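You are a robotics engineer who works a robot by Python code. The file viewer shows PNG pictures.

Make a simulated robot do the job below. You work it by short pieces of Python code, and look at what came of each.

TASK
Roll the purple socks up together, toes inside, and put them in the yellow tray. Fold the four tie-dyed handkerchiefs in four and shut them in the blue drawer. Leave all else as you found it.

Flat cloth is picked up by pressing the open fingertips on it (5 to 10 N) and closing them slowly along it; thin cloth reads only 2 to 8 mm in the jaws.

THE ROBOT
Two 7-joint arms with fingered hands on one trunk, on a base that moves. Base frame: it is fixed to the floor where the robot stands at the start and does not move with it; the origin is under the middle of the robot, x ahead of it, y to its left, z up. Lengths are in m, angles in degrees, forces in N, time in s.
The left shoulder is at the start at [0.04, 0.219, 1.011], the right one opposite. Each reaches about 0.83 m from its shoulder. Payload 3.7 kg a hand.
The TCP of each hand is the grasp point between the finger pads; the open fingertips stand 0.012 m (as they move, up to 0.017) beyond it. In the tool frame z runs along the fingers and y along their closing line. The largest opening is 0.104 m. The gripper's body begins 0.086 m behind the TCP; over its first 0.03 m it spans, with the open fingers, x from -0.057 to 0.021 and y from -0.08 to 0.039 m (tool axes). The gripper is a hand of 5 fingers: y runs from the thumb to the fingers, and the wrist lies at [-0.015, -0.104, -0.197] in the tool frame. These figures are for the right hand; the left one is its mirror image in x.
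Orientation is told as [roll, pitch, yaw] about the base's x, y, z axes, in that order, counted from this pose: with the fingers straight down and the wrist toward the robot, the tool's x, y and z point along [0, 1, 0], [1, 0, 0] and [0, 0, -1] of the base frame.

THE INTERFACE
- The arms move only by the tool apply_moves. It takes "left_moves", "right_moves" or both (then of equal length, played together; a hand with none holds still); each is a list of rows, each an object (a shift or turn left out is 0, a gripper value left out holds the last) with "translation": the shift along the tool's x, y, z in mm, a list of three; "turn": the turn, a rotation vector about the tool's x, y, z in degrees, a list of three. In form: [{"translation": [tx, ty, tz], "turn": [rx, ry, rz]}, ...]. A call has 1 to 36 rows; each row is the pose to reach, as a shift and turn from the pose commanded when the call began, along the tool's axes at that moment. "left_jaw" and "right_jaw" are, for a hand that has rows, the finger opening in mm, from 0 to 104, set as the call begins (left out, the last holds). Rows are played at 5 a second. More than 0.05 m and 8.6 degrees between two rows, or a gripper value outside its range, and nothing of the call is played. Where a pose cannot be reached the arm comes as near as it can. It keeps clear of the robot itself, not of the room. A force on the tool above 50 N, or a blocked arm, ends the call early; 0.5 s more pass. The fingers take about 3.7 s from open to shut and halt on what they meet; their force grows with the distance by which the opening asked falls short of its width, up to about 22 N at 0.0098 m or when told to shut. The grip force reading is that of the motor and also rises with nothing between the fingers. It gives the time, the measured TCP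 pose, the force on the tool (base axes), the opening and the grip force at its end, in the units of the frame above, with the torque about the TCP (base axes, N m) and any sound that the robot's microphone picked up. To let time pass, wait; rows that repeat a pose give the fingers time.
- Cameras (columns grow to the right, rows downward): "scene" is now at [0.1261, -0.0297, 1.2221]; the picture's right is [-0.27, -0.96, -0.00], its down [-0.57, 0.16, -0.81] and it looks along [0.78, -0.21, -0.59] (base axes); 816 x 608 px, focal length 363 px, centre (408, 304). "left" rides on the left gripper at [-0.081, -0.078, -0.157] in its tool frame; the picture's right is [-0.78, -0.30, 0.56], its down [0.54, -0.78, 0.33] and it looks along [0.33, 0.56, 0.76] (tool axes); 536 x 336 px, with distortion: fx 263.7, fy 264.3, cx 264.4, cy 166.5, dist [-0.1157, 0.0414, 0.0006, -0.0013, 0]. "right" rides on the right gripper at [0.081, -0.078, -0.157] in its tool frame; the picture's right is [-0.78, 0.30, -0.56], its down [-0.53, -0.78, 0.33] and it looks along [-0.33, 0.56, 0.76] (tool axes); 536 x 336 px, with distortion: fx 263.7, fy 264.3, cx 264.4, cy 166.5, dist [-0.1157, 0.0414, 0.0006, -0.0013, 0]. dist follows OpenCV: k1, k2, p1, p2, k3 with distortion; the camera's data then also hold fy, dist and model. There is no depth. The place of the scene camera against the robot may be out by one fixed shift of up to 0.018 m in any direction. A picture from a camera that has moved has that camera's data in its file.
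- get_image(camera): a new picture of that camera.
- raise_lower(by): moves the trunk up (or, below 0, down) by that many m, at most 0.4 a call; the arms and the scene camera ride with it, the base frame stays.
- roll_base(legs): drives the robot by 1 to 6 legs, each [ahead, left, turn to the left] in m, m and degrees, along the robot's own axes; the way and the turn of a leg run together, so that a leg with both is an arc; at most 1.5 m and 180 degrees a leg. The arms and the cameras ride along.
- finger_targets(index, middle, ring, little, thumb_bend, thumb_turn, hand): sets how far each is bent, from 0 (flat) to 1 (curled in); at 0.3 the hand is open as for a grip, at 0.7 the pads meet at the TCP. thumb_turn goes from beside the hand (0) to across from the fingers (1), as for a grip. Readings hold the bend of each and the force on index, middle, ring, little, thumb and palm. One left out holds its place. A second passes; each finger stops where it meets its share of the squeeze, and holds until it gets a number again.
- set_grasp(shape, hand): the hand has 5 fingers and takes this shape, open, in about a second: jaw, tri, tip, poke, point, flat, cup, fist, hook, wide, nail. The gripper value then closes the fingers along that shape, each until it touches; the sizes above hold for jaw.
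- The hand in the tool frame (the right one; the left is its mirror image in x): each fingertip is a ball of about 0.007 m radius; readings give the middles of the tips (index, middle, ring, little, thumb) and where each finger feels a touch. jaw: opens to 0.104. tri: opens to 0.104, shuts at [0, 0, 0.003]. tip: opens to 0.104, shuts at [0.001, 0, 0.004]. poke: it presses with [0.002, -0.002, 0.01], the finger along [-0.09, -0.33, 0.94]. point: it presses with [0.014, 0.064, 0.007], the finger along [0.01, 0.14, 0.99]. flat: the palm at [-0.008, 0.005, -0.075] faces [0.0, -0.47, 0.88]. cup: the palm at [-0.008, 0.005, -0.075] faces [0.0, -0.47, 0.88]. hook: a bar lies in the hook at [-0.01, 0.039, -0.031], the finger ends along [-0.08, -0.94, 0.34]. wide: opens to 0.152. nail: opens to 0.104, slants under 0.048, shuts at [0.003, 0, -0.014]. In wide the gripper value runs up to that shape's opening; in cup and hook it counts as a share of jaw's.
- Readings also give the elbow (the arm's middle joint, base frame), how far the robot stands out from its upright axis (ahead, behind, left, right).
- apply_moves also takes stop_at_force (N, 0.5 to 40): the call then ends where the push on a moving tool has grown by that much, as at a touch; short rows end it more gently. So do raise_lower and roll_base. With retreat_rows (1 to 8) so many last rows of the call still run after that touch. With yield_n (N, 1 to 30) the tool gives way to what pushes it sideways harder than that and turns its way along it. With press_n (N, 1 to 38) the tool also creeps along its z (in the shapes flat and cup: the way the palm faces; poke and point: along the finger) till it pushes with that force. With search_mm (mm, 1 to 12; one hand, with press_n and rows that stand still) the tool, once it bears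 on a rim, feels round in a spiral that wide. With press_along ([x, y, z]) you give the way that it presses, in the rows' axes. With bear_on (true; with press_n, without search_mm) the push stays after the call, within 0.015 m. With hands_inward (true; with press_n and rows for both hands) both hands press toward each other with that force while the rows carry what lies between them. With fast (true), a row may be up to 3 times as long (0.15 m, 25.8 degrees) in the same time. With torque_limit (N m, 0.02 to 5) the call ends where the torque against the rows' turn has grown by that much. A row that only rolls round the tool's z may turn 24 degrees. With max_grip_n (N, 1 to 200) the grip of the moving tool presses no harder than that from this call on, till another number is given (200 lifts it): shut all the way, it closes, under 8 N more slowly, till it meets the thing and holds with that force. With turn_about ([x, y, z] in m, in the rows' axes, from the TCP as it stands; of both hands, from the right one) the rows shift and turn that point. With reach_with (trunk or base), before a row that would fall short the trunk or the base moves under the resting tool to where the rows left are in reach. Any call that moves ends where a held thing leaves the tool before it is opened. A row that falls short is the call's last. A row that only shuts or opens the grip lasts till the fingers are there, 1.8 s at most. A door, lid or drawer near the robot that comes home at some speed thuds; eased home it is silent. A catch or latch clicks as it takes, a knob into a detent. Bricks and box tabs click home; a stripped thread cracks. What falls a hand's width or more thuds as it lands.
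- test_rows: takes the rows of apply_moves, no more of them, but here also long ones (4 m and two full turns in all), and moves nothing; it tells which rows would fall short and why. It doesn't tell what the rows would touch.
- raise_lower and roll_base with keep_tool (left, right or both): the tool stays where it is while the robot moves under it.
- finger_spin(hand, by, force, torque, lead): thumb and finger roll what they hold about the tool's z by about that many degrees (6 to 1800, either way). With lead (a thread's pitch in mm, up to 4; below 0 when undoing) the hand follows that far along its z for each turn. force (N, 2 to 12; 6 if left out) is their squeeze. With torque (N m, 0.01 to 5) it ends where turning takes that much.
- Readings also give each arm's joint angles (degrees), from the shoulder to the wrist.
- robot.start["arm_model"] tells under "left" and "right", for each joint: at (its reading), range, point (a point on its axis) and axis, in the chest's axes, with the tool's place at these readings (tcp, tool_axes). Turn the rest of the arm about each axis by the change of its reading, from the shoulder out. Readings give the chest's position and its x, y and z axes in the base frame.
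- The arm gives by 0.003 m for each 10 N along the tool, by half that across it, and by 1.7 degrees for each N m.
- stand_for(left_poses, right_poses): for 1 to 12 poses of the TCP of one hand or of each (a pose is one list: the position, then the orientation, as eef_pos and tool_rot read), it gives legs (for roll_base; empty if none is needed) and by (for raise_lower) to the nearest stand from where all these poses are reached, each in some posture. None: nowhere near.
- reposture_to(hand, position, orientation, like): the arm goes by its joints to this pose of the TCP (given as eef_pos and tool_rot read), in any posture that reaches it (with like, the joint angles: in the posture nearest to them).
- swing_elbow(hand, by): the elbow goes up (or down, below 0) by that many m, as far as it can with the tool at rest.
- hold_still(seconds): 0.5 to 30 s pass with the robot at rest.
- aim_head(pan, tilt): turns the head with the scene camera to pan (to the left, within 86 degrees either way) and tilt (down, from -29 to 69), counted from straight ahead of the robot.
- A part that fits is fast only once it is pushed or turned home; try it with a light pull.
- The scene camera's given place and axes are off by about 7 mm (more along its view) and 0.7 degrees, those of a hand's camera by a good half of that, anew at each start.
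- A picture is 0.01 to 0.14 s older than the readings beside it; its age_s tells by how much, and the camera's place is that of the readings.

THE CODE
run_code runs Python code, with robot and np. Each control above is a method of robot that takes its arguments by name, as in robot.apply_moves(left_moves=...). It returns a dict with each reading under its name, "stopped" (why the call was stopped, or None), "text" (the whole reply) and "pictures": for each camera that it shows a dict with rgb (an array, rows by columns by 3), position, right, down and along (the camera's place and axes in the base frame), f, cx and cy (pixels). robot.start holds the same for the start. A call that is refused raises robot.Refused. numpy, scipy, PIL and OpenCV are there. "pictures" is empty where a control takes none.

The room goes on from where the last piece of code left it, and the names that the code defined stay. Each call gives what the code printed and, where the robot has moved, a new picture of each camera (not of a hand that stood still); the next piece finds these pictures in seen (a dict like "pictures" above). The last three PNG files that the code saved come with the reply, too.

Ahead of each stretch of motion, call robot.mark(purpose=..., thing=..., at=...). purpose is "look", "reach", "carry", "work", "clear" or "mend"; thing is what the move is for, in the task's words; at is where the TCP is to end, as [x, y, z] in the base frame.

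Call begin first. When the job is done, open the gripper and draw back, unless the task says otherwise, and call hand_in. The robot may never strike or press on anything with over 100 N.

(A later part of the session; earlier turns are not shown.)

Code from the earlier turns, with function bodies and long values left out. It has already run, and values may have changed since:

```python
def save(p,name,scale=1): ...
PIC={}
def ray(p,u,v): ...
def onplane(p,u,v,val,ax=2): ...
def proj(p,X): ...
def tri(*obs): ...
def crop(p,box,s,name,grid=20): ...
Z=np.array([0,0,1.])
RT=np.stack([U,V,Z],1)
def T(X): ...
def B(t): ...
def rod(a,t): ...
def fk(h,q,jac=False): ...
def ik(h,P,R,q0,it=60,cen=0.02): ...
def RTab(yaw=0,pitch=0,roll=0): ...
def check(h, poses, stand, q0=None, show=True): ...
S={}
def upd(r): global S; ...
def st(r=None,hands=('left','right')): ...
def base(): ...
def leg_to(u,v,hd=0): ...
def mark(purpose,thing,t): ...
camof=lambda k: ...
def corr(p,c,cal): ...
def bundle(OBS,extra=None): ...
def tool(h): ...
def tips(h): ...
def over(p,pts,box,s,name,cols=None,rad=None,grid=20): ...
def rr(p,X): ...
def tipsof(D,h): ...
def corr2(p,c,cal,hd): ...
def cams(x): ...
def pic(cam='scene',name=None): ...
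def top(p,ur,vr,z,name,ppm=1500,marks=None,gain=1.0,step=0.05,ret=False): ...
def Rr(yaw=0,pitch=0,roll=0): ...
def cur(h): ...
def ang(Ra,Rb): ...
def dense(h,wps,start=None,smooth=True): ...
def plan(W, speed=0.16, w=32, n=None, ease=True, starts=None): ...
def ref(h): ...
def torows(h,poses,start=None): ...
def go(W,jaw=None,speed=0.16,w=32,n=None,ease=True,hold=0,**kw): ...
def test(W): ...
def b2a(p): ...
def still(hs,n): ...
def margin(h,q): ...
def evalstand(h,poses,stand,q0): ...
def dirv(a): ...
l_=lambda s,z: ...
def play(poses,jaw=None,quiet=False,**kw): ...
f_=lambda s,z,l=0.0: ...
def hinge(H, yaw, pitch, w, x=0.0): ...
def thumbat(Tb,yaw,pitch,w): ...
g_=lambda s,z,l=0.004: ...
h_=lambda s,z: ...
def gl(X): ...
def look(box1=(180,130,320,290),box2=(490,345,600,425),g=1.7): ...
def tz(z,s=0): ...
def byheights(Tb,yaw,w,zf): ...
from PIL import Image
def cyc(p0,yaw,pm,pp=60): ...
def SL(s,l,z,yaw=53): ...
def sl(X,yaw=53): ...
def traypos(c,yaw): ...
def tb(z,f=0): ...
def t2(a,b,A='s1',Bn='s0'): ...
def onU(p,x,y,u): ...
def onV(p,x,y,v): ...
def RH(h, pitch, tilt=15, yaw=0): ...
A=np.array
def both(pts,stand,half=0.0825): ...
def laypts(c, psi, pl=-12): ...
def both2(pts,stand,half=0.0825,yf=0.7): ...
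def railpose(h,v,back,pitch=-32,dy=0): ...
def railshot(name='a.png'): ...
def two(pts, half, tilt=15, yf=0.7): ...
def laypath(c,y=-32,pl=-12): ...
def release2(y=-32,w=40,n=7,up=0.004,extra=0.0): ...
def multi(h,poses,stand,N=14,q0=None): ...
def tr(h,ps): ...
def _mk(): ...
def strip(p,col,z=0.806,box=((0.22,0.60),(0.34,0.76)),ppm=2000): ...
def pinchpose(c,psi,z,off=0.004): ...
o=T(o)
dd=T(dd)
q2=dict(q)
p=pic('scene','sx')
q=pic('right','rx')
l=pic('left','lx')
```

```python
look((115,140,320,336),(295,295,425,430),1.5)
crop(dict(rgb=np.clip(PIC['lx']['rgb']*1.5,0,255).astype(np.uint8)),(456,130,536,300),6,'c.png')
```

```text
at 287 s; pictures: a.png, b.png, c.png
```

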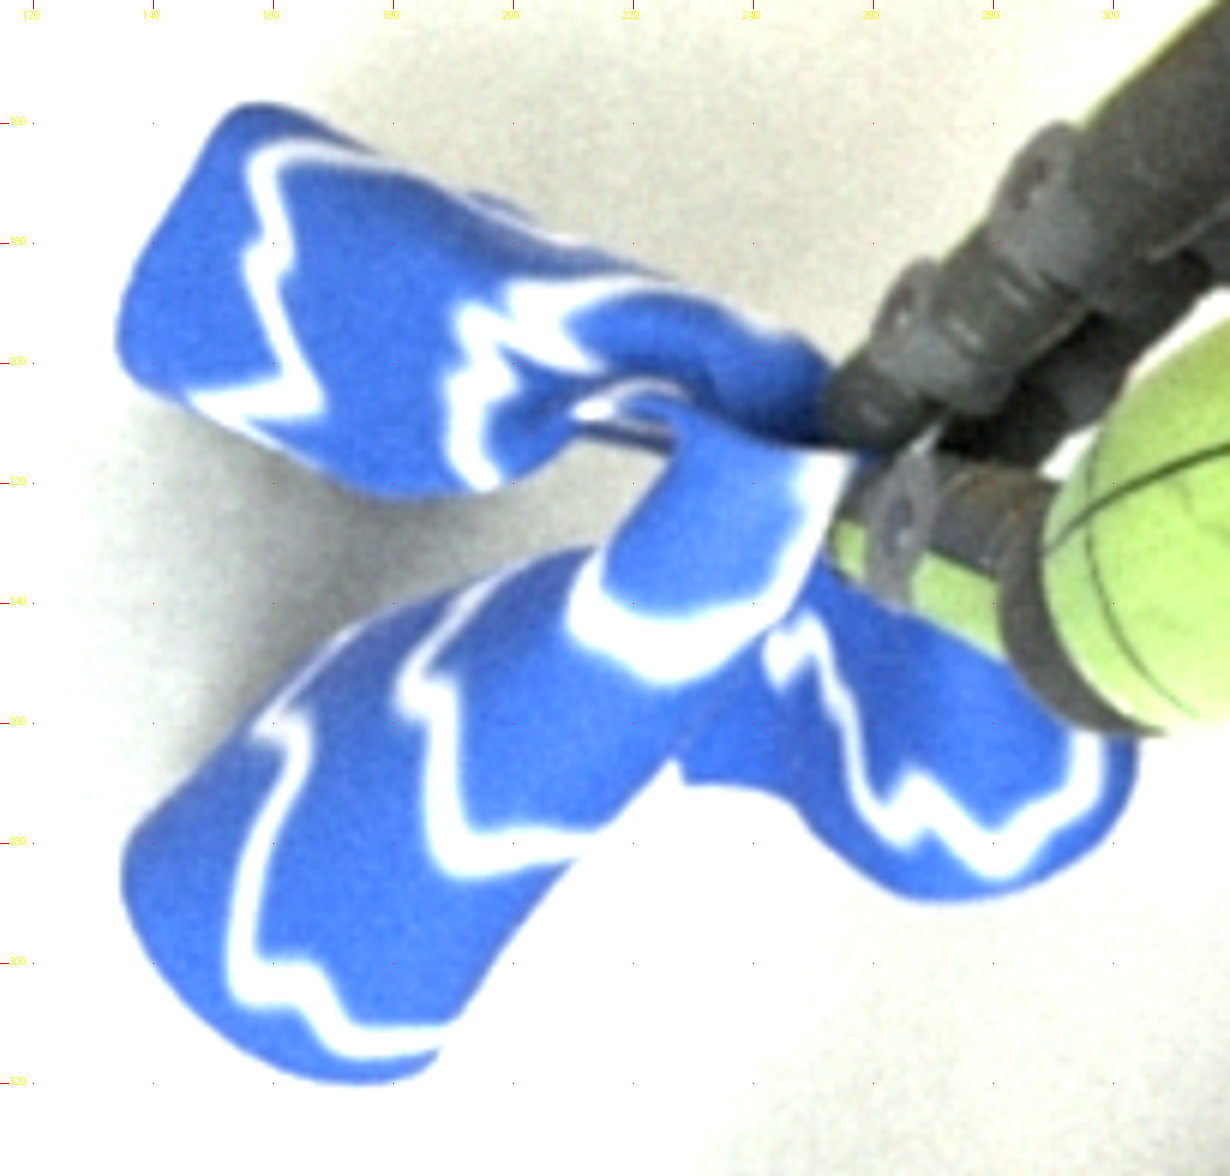

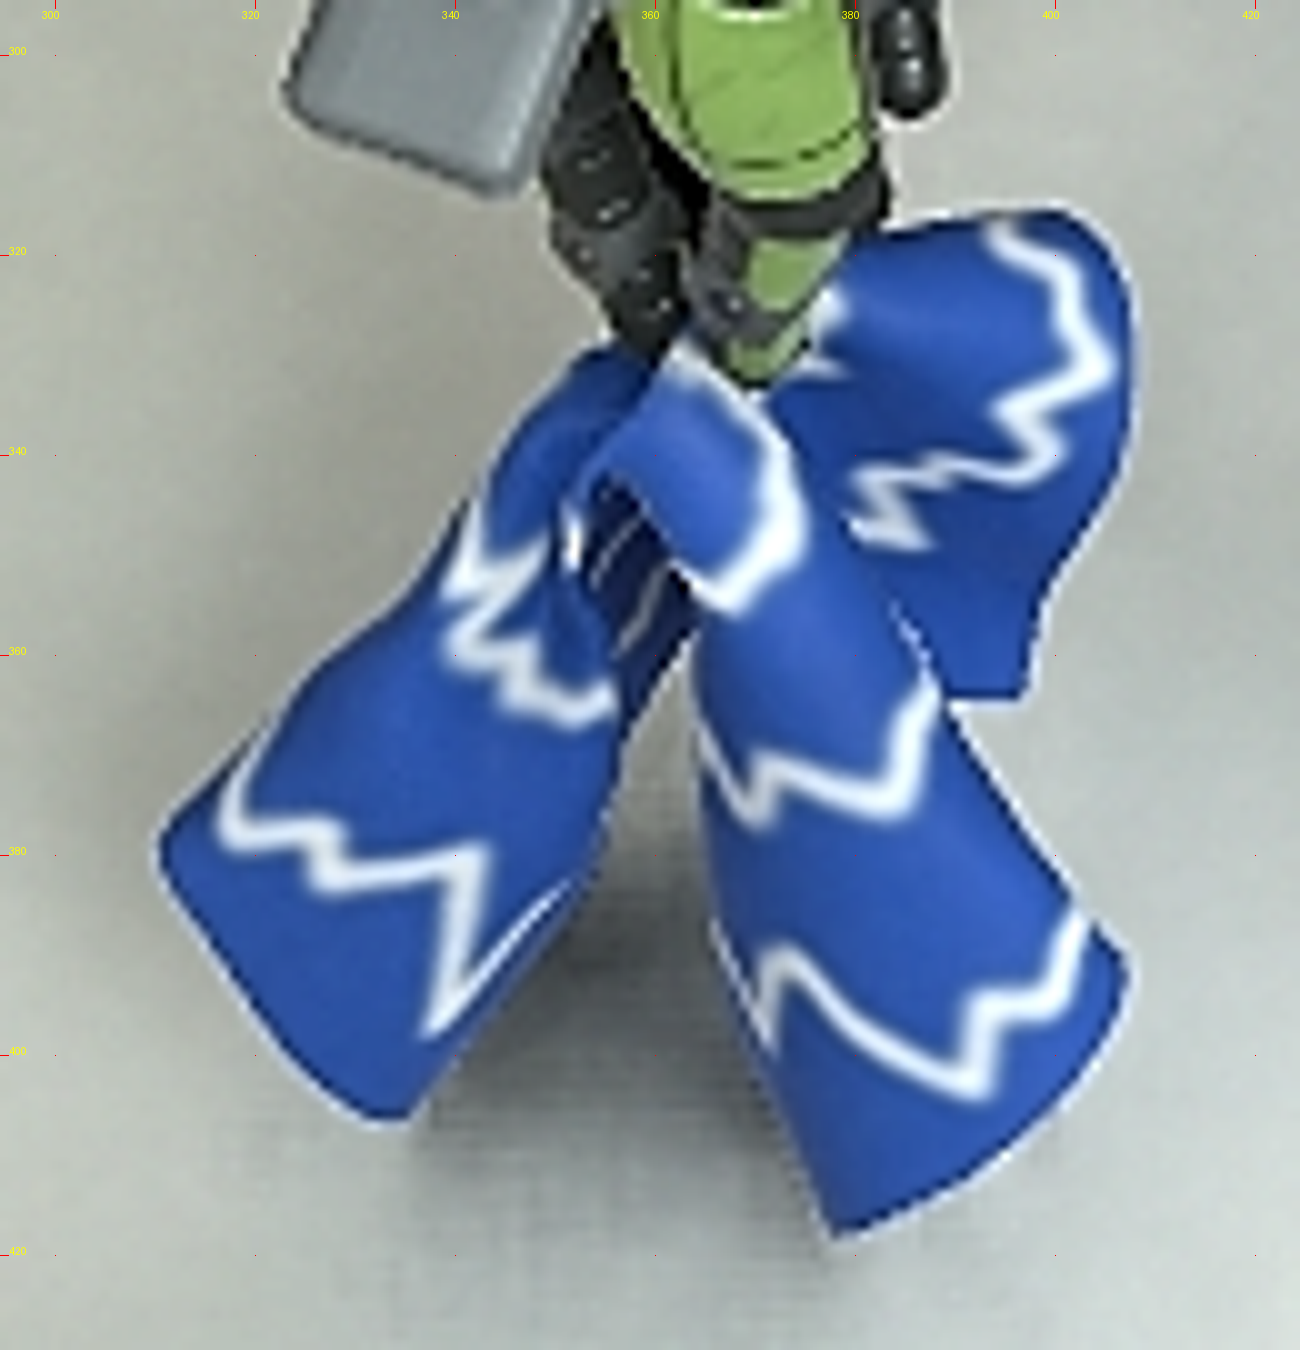

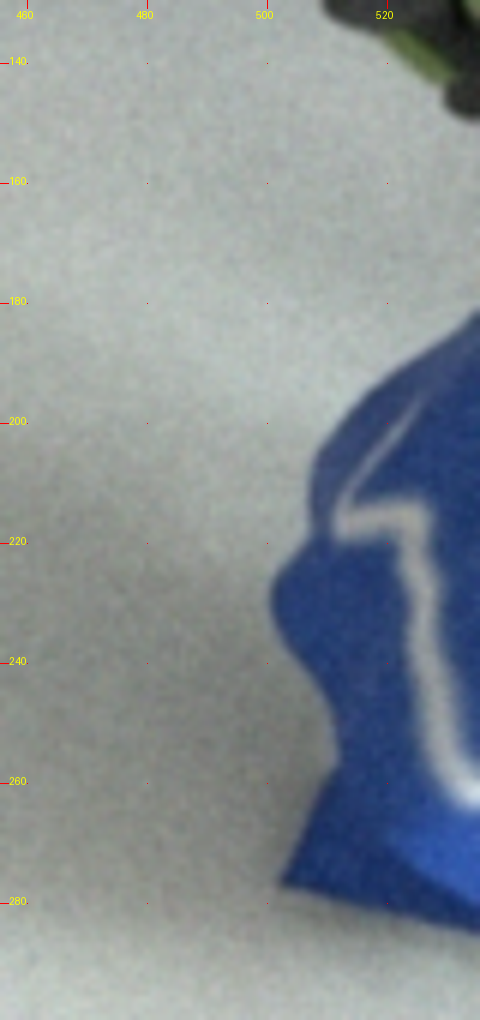

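```python
pairs={'L tip':((334,406),(134,197)),'L outer':((310,379),(155,157)),'R tip':((378,418),(135,283)),'R outer':((407,391),(183,319)),
'L zig tip':((338,397),(147,206)),'L zig2':((342,380),(167,208)),'L zig0':((317,377),(158,165)),'R zig':((392,403),(174,314)),'R zig b':((371,398),(154,262)),'R zig c':((372,390),(165,262)),
'R ring2':((383,375),(192,283)),'R ring2b':((370,376),(183,256)),'R ring1':((367,354),(211,242)),'R ring1b':((374,348),(226,251)),'back corner':((396,364),(229,270)),'back zig':((404,332),(282,284)),'back zig2':((399,340),(262,277)),'back edge':((407,325),(295,284)),'L ring2':((352,366),(193,219)),'L ring2b':((340,358),(193,192))}
for k,(a,b) in pairs.items():
    X,e=tri(('sx',*a),('rx',*b));t=T(X);print(k,np.round(t,3),e,'dist from pinch %.3f'%np.linalg.norm(t-cur('right')[0]))
for a in[(502,276),(501,230),(511,257)]:
    print(a,np.round(T(onplane(PIC['lx'],*a,0.805)),3))
print([k for k in PIC])
```

```text
L tip [0.337 0.597 0.82 ] [0.0044, 0.0044] dist from pinch 0.173
L outer [0.357 0.627 0.869] [0.0003, 0.0003] dist from pinch 0.142
R tip [0.314 0.517 0.827] [0.002, 0.002] dist from pinch 0.165
R outer [0.339 0.473 0.865] [0.0007, 0.0007] dist from pinch 0.134
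L zig tip [0.345 0.586 0.835] [0.0004, 0.0004] dist from pinch 0.153
L zig2 [0.353 0.574 0.873] [0.0009, 0.0009] dist from pinch 0.113
L zig0 [0.355 0.614 0.879] [0.0009, 0.0009] dist from pinch 0.128
R zig [0.326 0.488 0.864] [0.0107, 0.0107] dist from pinch 0.134
R zig b [0.332 0.529 0.855] [0.0002, 0.0002] dist from pinch 0.131
R zig c [0.338 0.527 0.869] [0.0007, 0.0007] dist from pinch 0.116
R ring2 [0.343 0.507 0.905] [0.0028, 0.0028] dist from pinch 0.086
R ring2b [0.347 0.528 0.894] [0.0015, 0.0015] dist from pinch 0.089
R ring1 [0.36  0.531 0.932] [0.0007, 0.0007] dist from pinch 0.050
R ring1b [0.367 0.521 0.938] [0.0008, 0.0008] dist from pinch 0.043
back corner [0.409 0.491 0.839] [0.0017, 0.0017] dist from pinch 0.142
back zig [0.406 0.477 0.932] [0.0034, 0.0034] dist from pinch 0.072
back zig2 [0.402 0.485 0.914] [0.0017, 0.0017] dist from pinch 0.077
back edge [0.414 0.473 0.938] [0.0031, 0.0031] dist from pinch 0.075
L ring2 [0.366 0.557 0.893] [0.0023, 0.0023] dist from pinch 0.086
L ring2b [0.368 0.576 0.91 ] [0.0003, 0.0003] dist from pinch 0.077
(502, 276) [0.375 0.611 0.805]
(501, 230) [0.424 0.562 0.805]
(511, 257) [0.389 0.584 0.805]
['s0', 'l0', 'r0', 's1', 's2', 's3', 's4', 's5', 'l5', 'r5', 's5c', 'l5c', 'r5c', 'l6', 'r6', 's7', 'r7', 's8', 'r8', 's9', 'r9', 's10', 'r10', 's11', 'r11', 's12', 'r12', 's13', 'r13', 'sx', 'rx', 'lx', 's_tray', 'r_tray', 'l_tray', 'r1', 'cab0', 'dr_s', 'dr_r']
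at 287 s; pictures: none, as the robot has not moved
```

```python
mark('mend','blue handkerchief',(0.380,0.556,0.83))
go({'right':[((0.384,0.546,0.885),Rr(51,0))]},speed=0.07)
look((115,110,340,336),(285,320,445,450),1.4)
```

```text
t 289.3 stopped: None
  right T [0.3836 0.5457 0.8816] rpyT [-0.   0.2 51.2] F [-0.5  0.1  0.3] w 0.0 g 22.5 ff [0.0, 0.0, 0.0, 0.0, 0.0, 0.0] q [  87   19 -102  100 -119   48 -139]
at 289 s; pictures: scene, right, a.png, b.png
```

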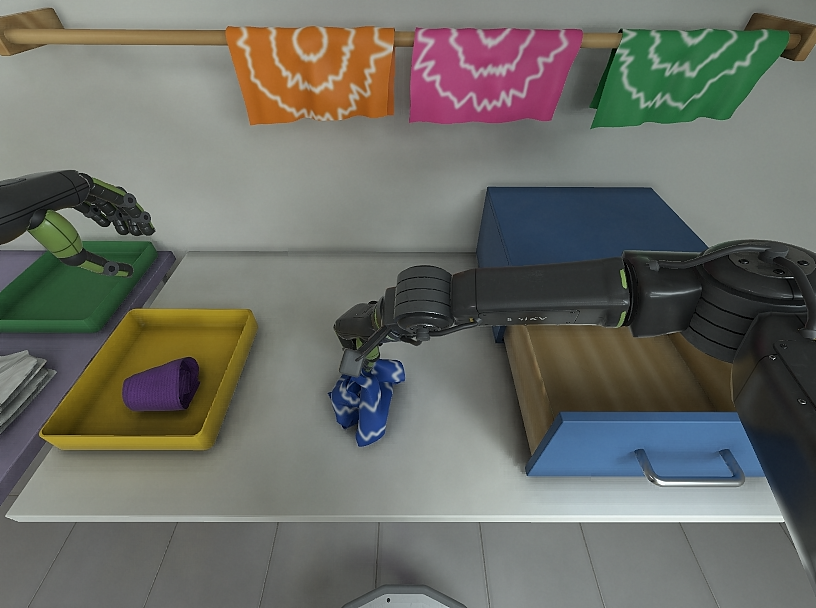

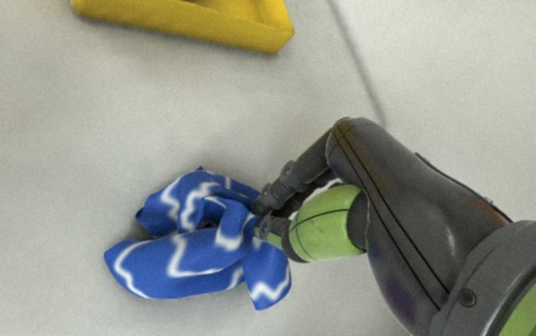

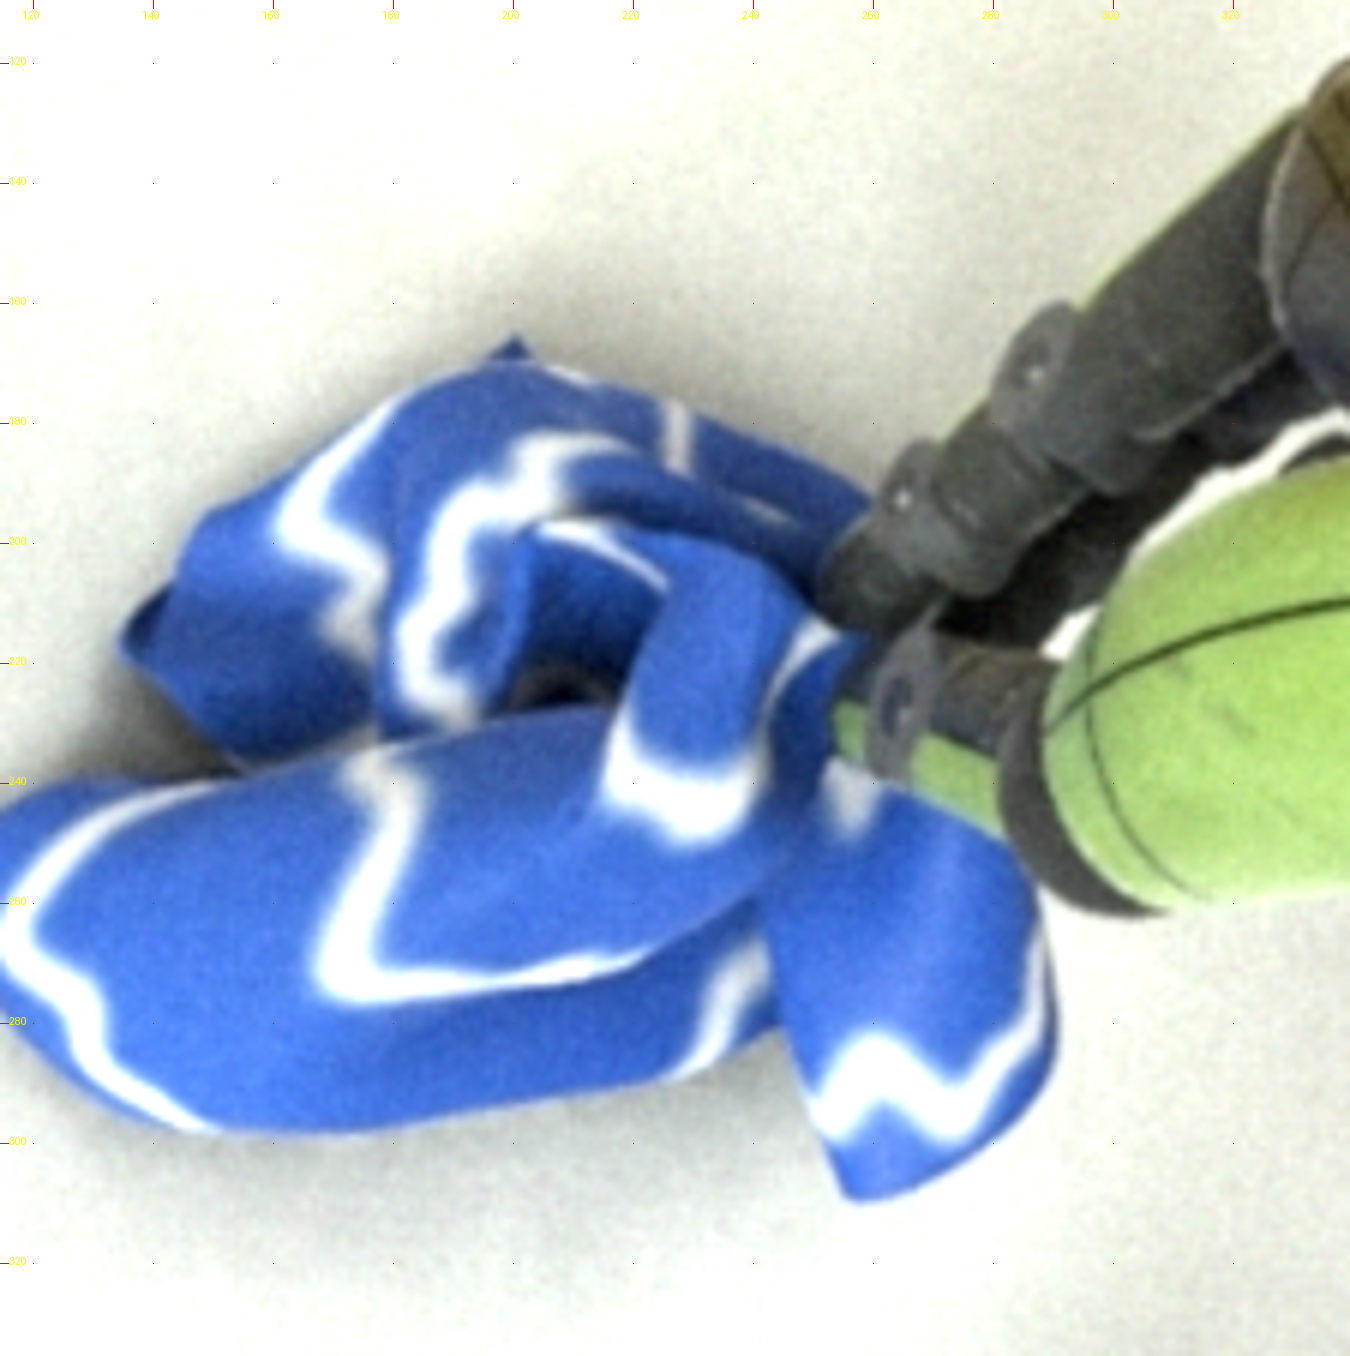

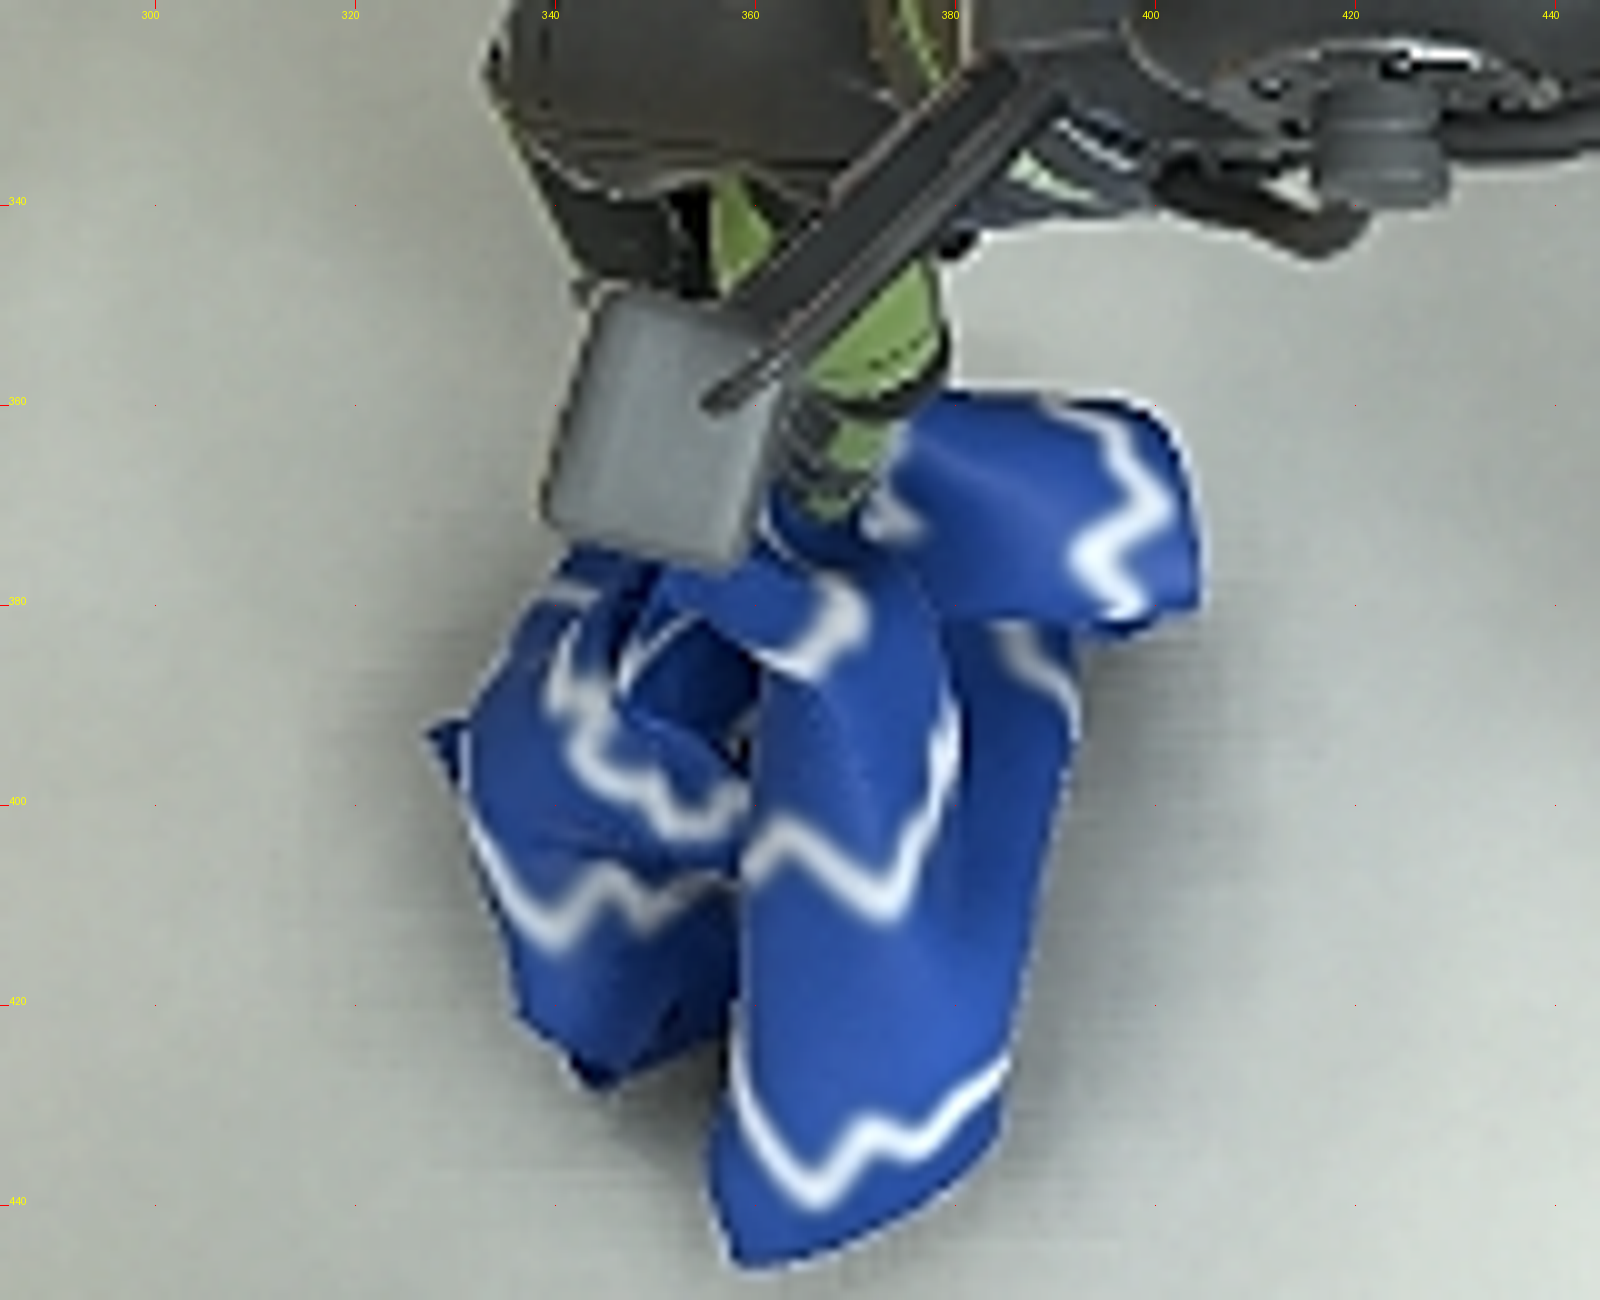

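```python
W=[((0.37,0.57,0.97),Rr(50,-3)),((0.35,0.60,1.05),Rr(50,-8))]
print(tr('right',W))
print(evalstand('right',W+[((0.42,0.56,0.92),Rr(50,-5)),((0.52,0.48,0.825),Rr(50,-5))],(-0.081,0.477,1.16,0),S['right_joint angles']))
```

```text
every row is in reach
[39, 37, 34, -15]
at 289 s; pictures: scene
```

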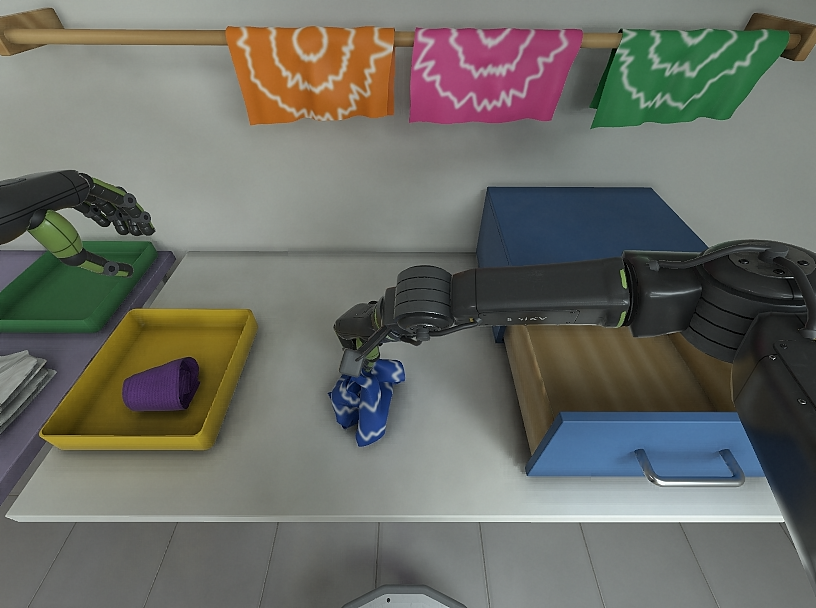

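```python
mark('mend','blue handkerchief',(0.35,0.60,1.05))
go({'right':W},speed=0.13)
p=pic('scene','sx');q=pic('right','rx');l=pic('left','lx')
g=lambda p,k=1.4: dict(rgb=np.clip(p['rgb']*k,0,255).astype(np.uint8))
crop(g(q),(120,130,340,336),5,'a.png');crop(g(p),(240,270,400,440),7,'b.png');crop(g(l),(376,60,536,336),4,'c.png')
```

```text
t 291.6 stopped: None
  right T [0.3491 0.5997 1.0472] rpyT [ 0.1 -7.9 50.4] F [-0.5 -0.1  0.2] w 0.0 g 22.1 ff [0.0, 0.0, 0.1, 0.1, 0.0, 0.0] q [ 102   15  -90  107 -111   57 -129]
at 292 s; pictures: scene, right, a.png, b.png, c.png
```

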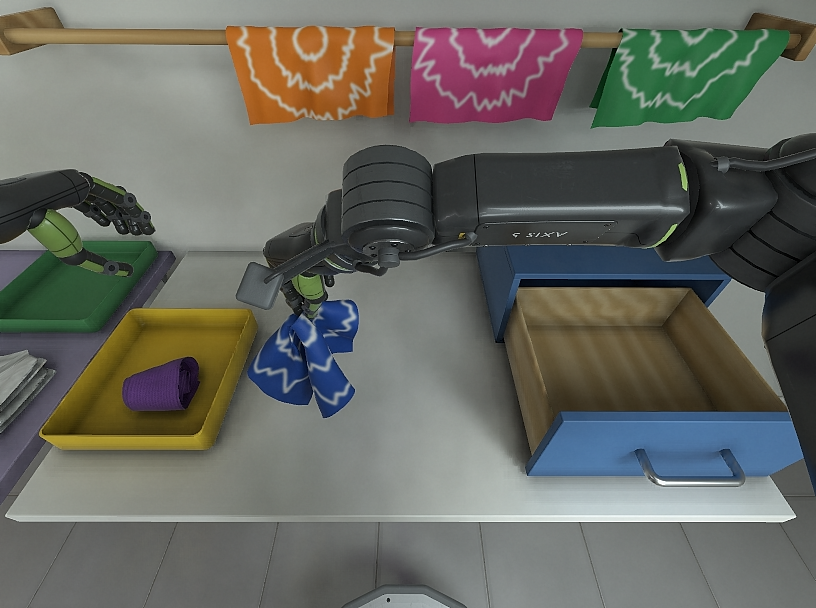

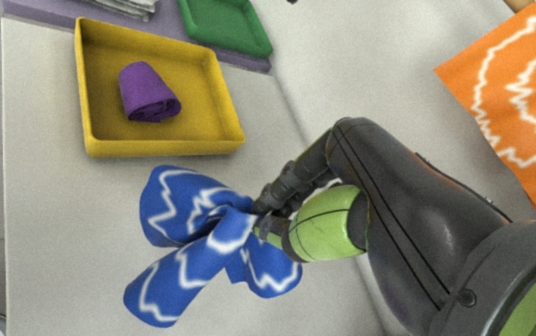

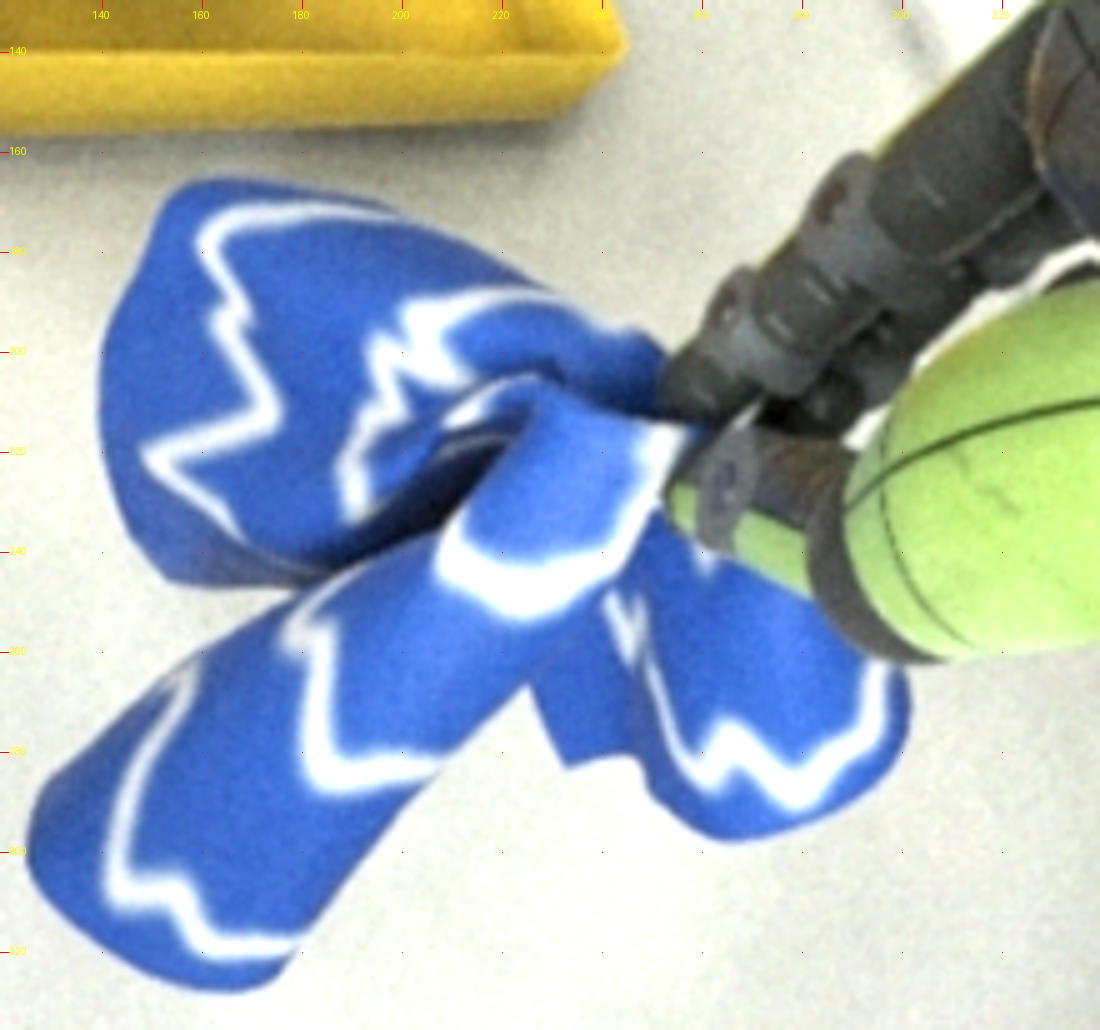

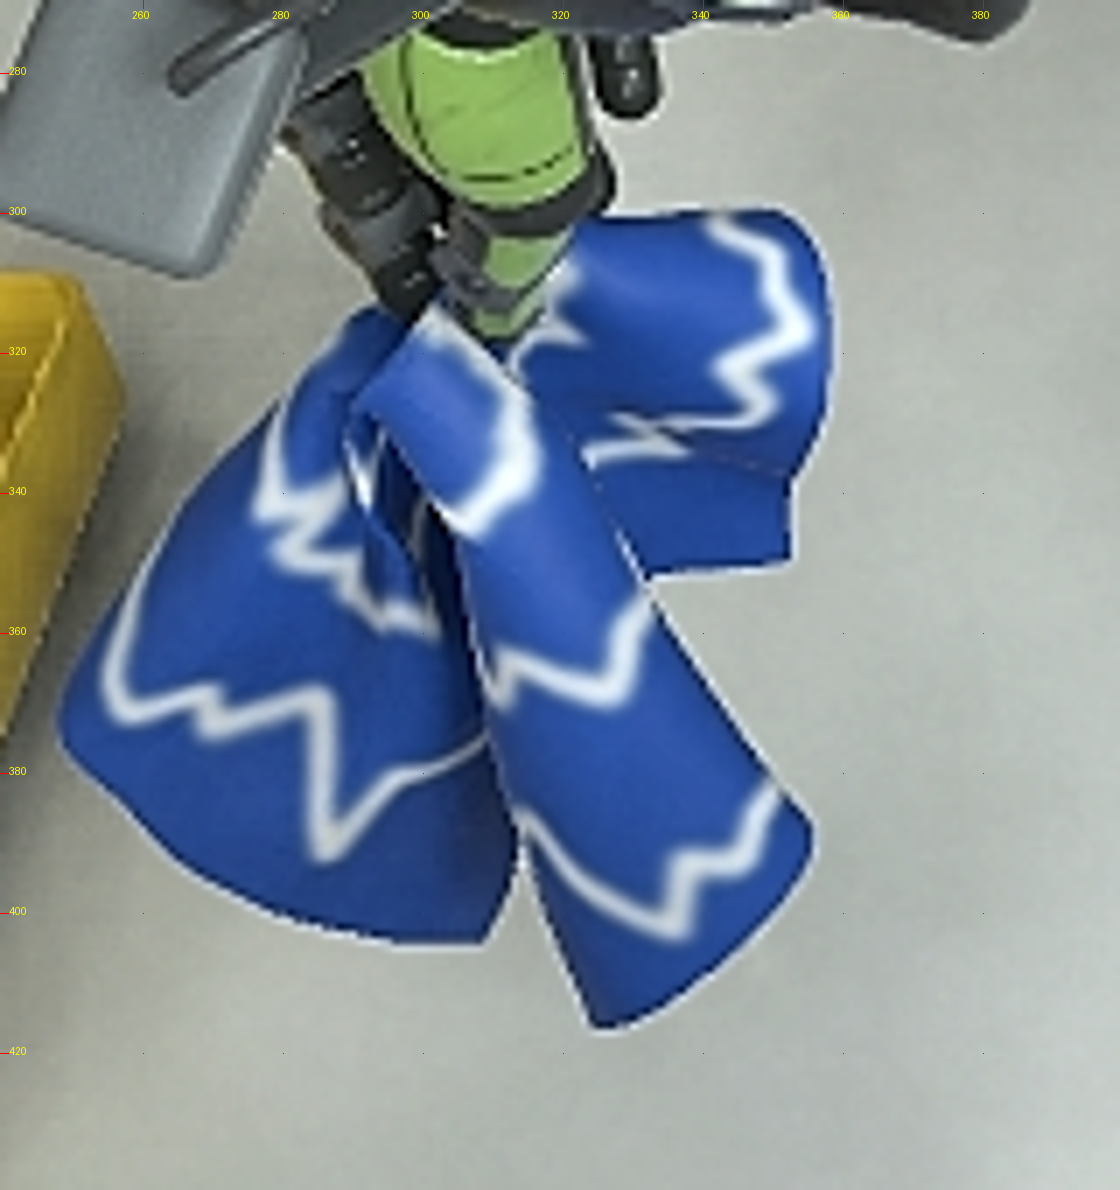

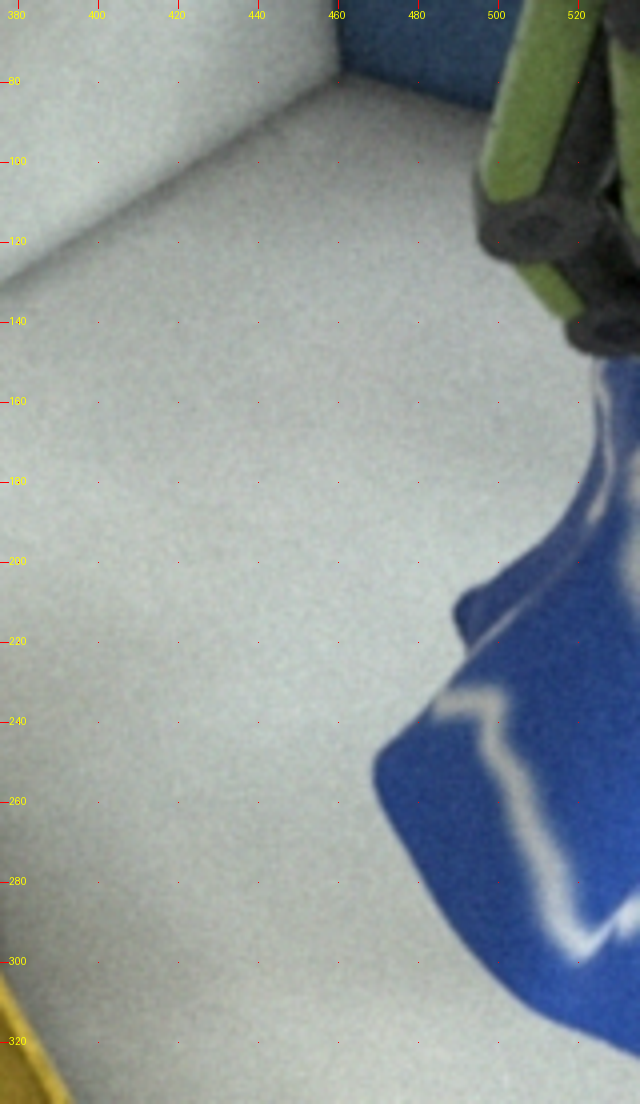

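```python
pairs={'L corner':((309,404),(153,246)),'L outer':((248,374),(156,167)),'R tip':((325,416),(126,296)),'R tip2':((325,416),(130,286)),'R outer':((356,390),(173,325)),
'L zig tip':((286,392),(149,222)),'back corner':((352,350),(233,283))}
P=cur('right')[0]
for k,(a,b) in pairs.items():
    X,e=tri(('sx',*a),('rx',*b));t=T(X);print(k,np.round(t,3),e,'dist from pinch %.3f'%np.linalg.norm(t-P))
print(T(PIC['sx']['position']),T(PIC['rx']['position']),T(PIC['lx']['position']))
```

```text
L corner [0.332 0.629 0.836] [0.0005, 0.0005] dist from pinch 0.214
L outer [0.322 0.694 0.935] [0.0008, 0.0008] dist from pinch 0.149
R tip [0.274 0.581 0.91 ] [0.0022, 0.0022] dist from pinch 0.157
R tip2 [0.285 0.588 0.887] [0.0005, 0.0005] dist from pinch 0.173
R outer [0.305 0.543 0.924] [0.0011, 0.0011] dist from pinch 0.143
L zig tip [0.312 0.645 0.905] [0.0004, 0.0004] dist from pinch 0.154
back corner [0.381 0.557 0.916] [0.0022, 0.0022] dist from pinch 0.142
[0.0413 0.4742 1.3627] [0.2237 0.5776 1.1918] [0.2495 0.7609 1.2296]
at 292 s; pictures: none, as the robot has not moved
```

```python
BOX={'cab':((0.487,-0.055,0.8),(0.775,0.298,0.978)),'panel':((0.233,-0.05,0.8),(0.247,0.295,0.978)),'wallL':((0.247,0.274,0.8),(0.487,0.286,0.922)),'wallR':((0.247,-0.043,0.8),(0.487,-0.031,0.922)),'tray':((0.275,0.778,0.8),(0.53,1.013,0.85))}
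def stand():
    c=T(S['chest position']);return (c[0],c[1],c[2],S['robot x, y, heading'][2]+21.5)
print(stand(), base())
def boxd(p,b): return np.linalg.norm(np.maximum(0,np.maximum(A(b[0])-p,p-A(b[1]))),axis=-1)
def room(h,poses,std=None,q0=None):
    std=std or stand();q=A(S[h+'_joint angles']) if q0 is None else q0
    Rc=RT@rod(Z,np.radians(std[3]));c=B(std[:3]);sx=1 if h=='right' else -1
    for t,R in poses:
        t=A(t,float);q,ep,er,pts=ik(h,Rc.T@(B(t)-c),Rc.T@RT@R,q);J=T(pts@Rc.T+c)
        fa=np.linspace(J[3],J[5],15);hb=np.linspace(J[5],t+R@[-0.018*sx,-0.02,-0.09],6);cam=t+R@[0.081*sx,-0.078,-0.157]
        sph=[(fa,0.047),(hb,0.042),(cam[None],0.035),((t+(A([[0.01*sx,0.04,-0.06],[-0.04*sx,0.04,-0.06],[0,-0.04,-0.05]]))@R.T),0.02)]
        d={k:[round(float(boxd(p_,b).min()-r_),3) for p_,r_ in sph] for k,b in BOX.items()};k=min(d,key=lambda k:min(d[k]))
        print(h,np.round(t,3),'marg',(-round(ep*1000+er) if (ep>0.002 or er>1) else int(margin(h,q))),np.round(q).astype(int),'near',k,d[k],'elbow',np.round(J[3],2))
    return q
W=[((0.36,0.597,1.0),Rr(50,-5)),((0.41,0.575,0.92),Rr(47,-3)),((0.48,0.54,0.855),Rr(40,-5)),((0.53,0.52,0.83),Rr(32,-8))]
room('right',W);print(tr('right',W))
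```

```text
(np.float64(-0.07927003381597014), np.float64(0.48091034688267514), np.float64(1.1597), 0.10000000000000142) (array([-0.0812,  0.4764]), 0.10000000000000142, 1.1597)
right [0.36  0.597 1.   ] marg 37 [ 103   14  -99  104 -112   51 -128] near panel [0.189, 0.249, 0.297, 0.269] elbow [0.27 0.2  1.23]
right [0.41  0.575 0.92 ] marg 36 [  95   14 -105   95 -116   44 -132] near panel [0.138, 0.206, 0.257, 0.263] elbow [0.27 0.21 1.18]
right [0.48  0.54  0.855] marg 37 [  87   14 -109   81 -121   36 -133] near panel [0.097, 0.183, 0.238, 0.274] elbow [0.27 0.2  1.14]
right [0.53 0.52 0.83] marg 35 [  83   13 -108   71 -127   33 -128] near panel [0.08, 0.19, 0.252, 0.295] elbow [0.27 0.21 1.11]
every row is in reach
at 293 s; pictures: scene
```

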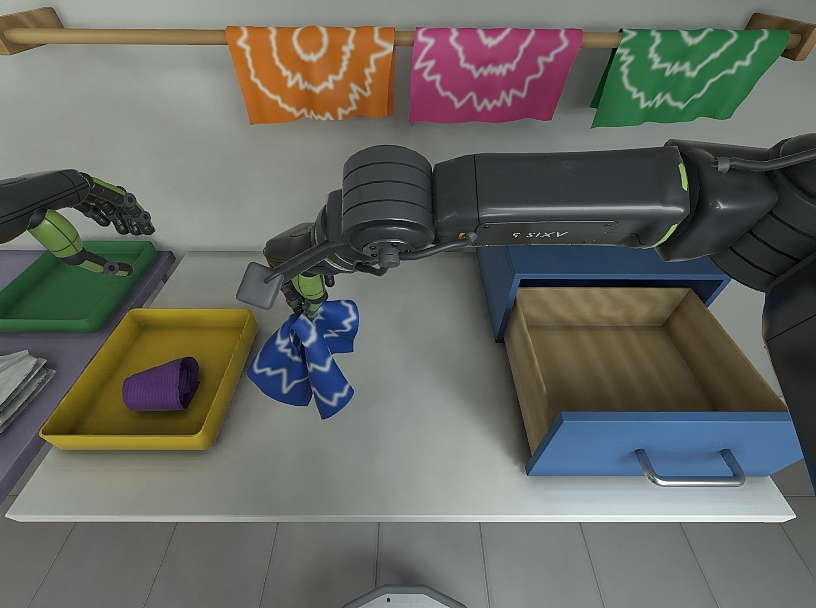

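```python
mark('mend','blue handkerchief',(0.53,0.52,0.83))
go({'right':W},speed=0.13)
p=pic('scene','sx');q=pic('right','rx');l=pic('left','lx')
crop(g(q),(20,110,340,336),4,'a.png');crop(g(p),(290,280,450,440),7,'b.png');crop(g(l),(336,60,536,336),4,'c.png')
```

```text
t 296.0 stopped: None
  right T [0.5295 0.5202 0.8268] rpyT [-0.2 -8.  32.3] F [-0.7 -0.1  0.5] w 0.0 g 21.7 ff [0.0, 0.0, 0.1, 0.0, 0.0, 0.0] q [  79   13 -101   71 -129   36 -133]
at 296 s; pictures: scene, right, a.png, b.png, c.png
```

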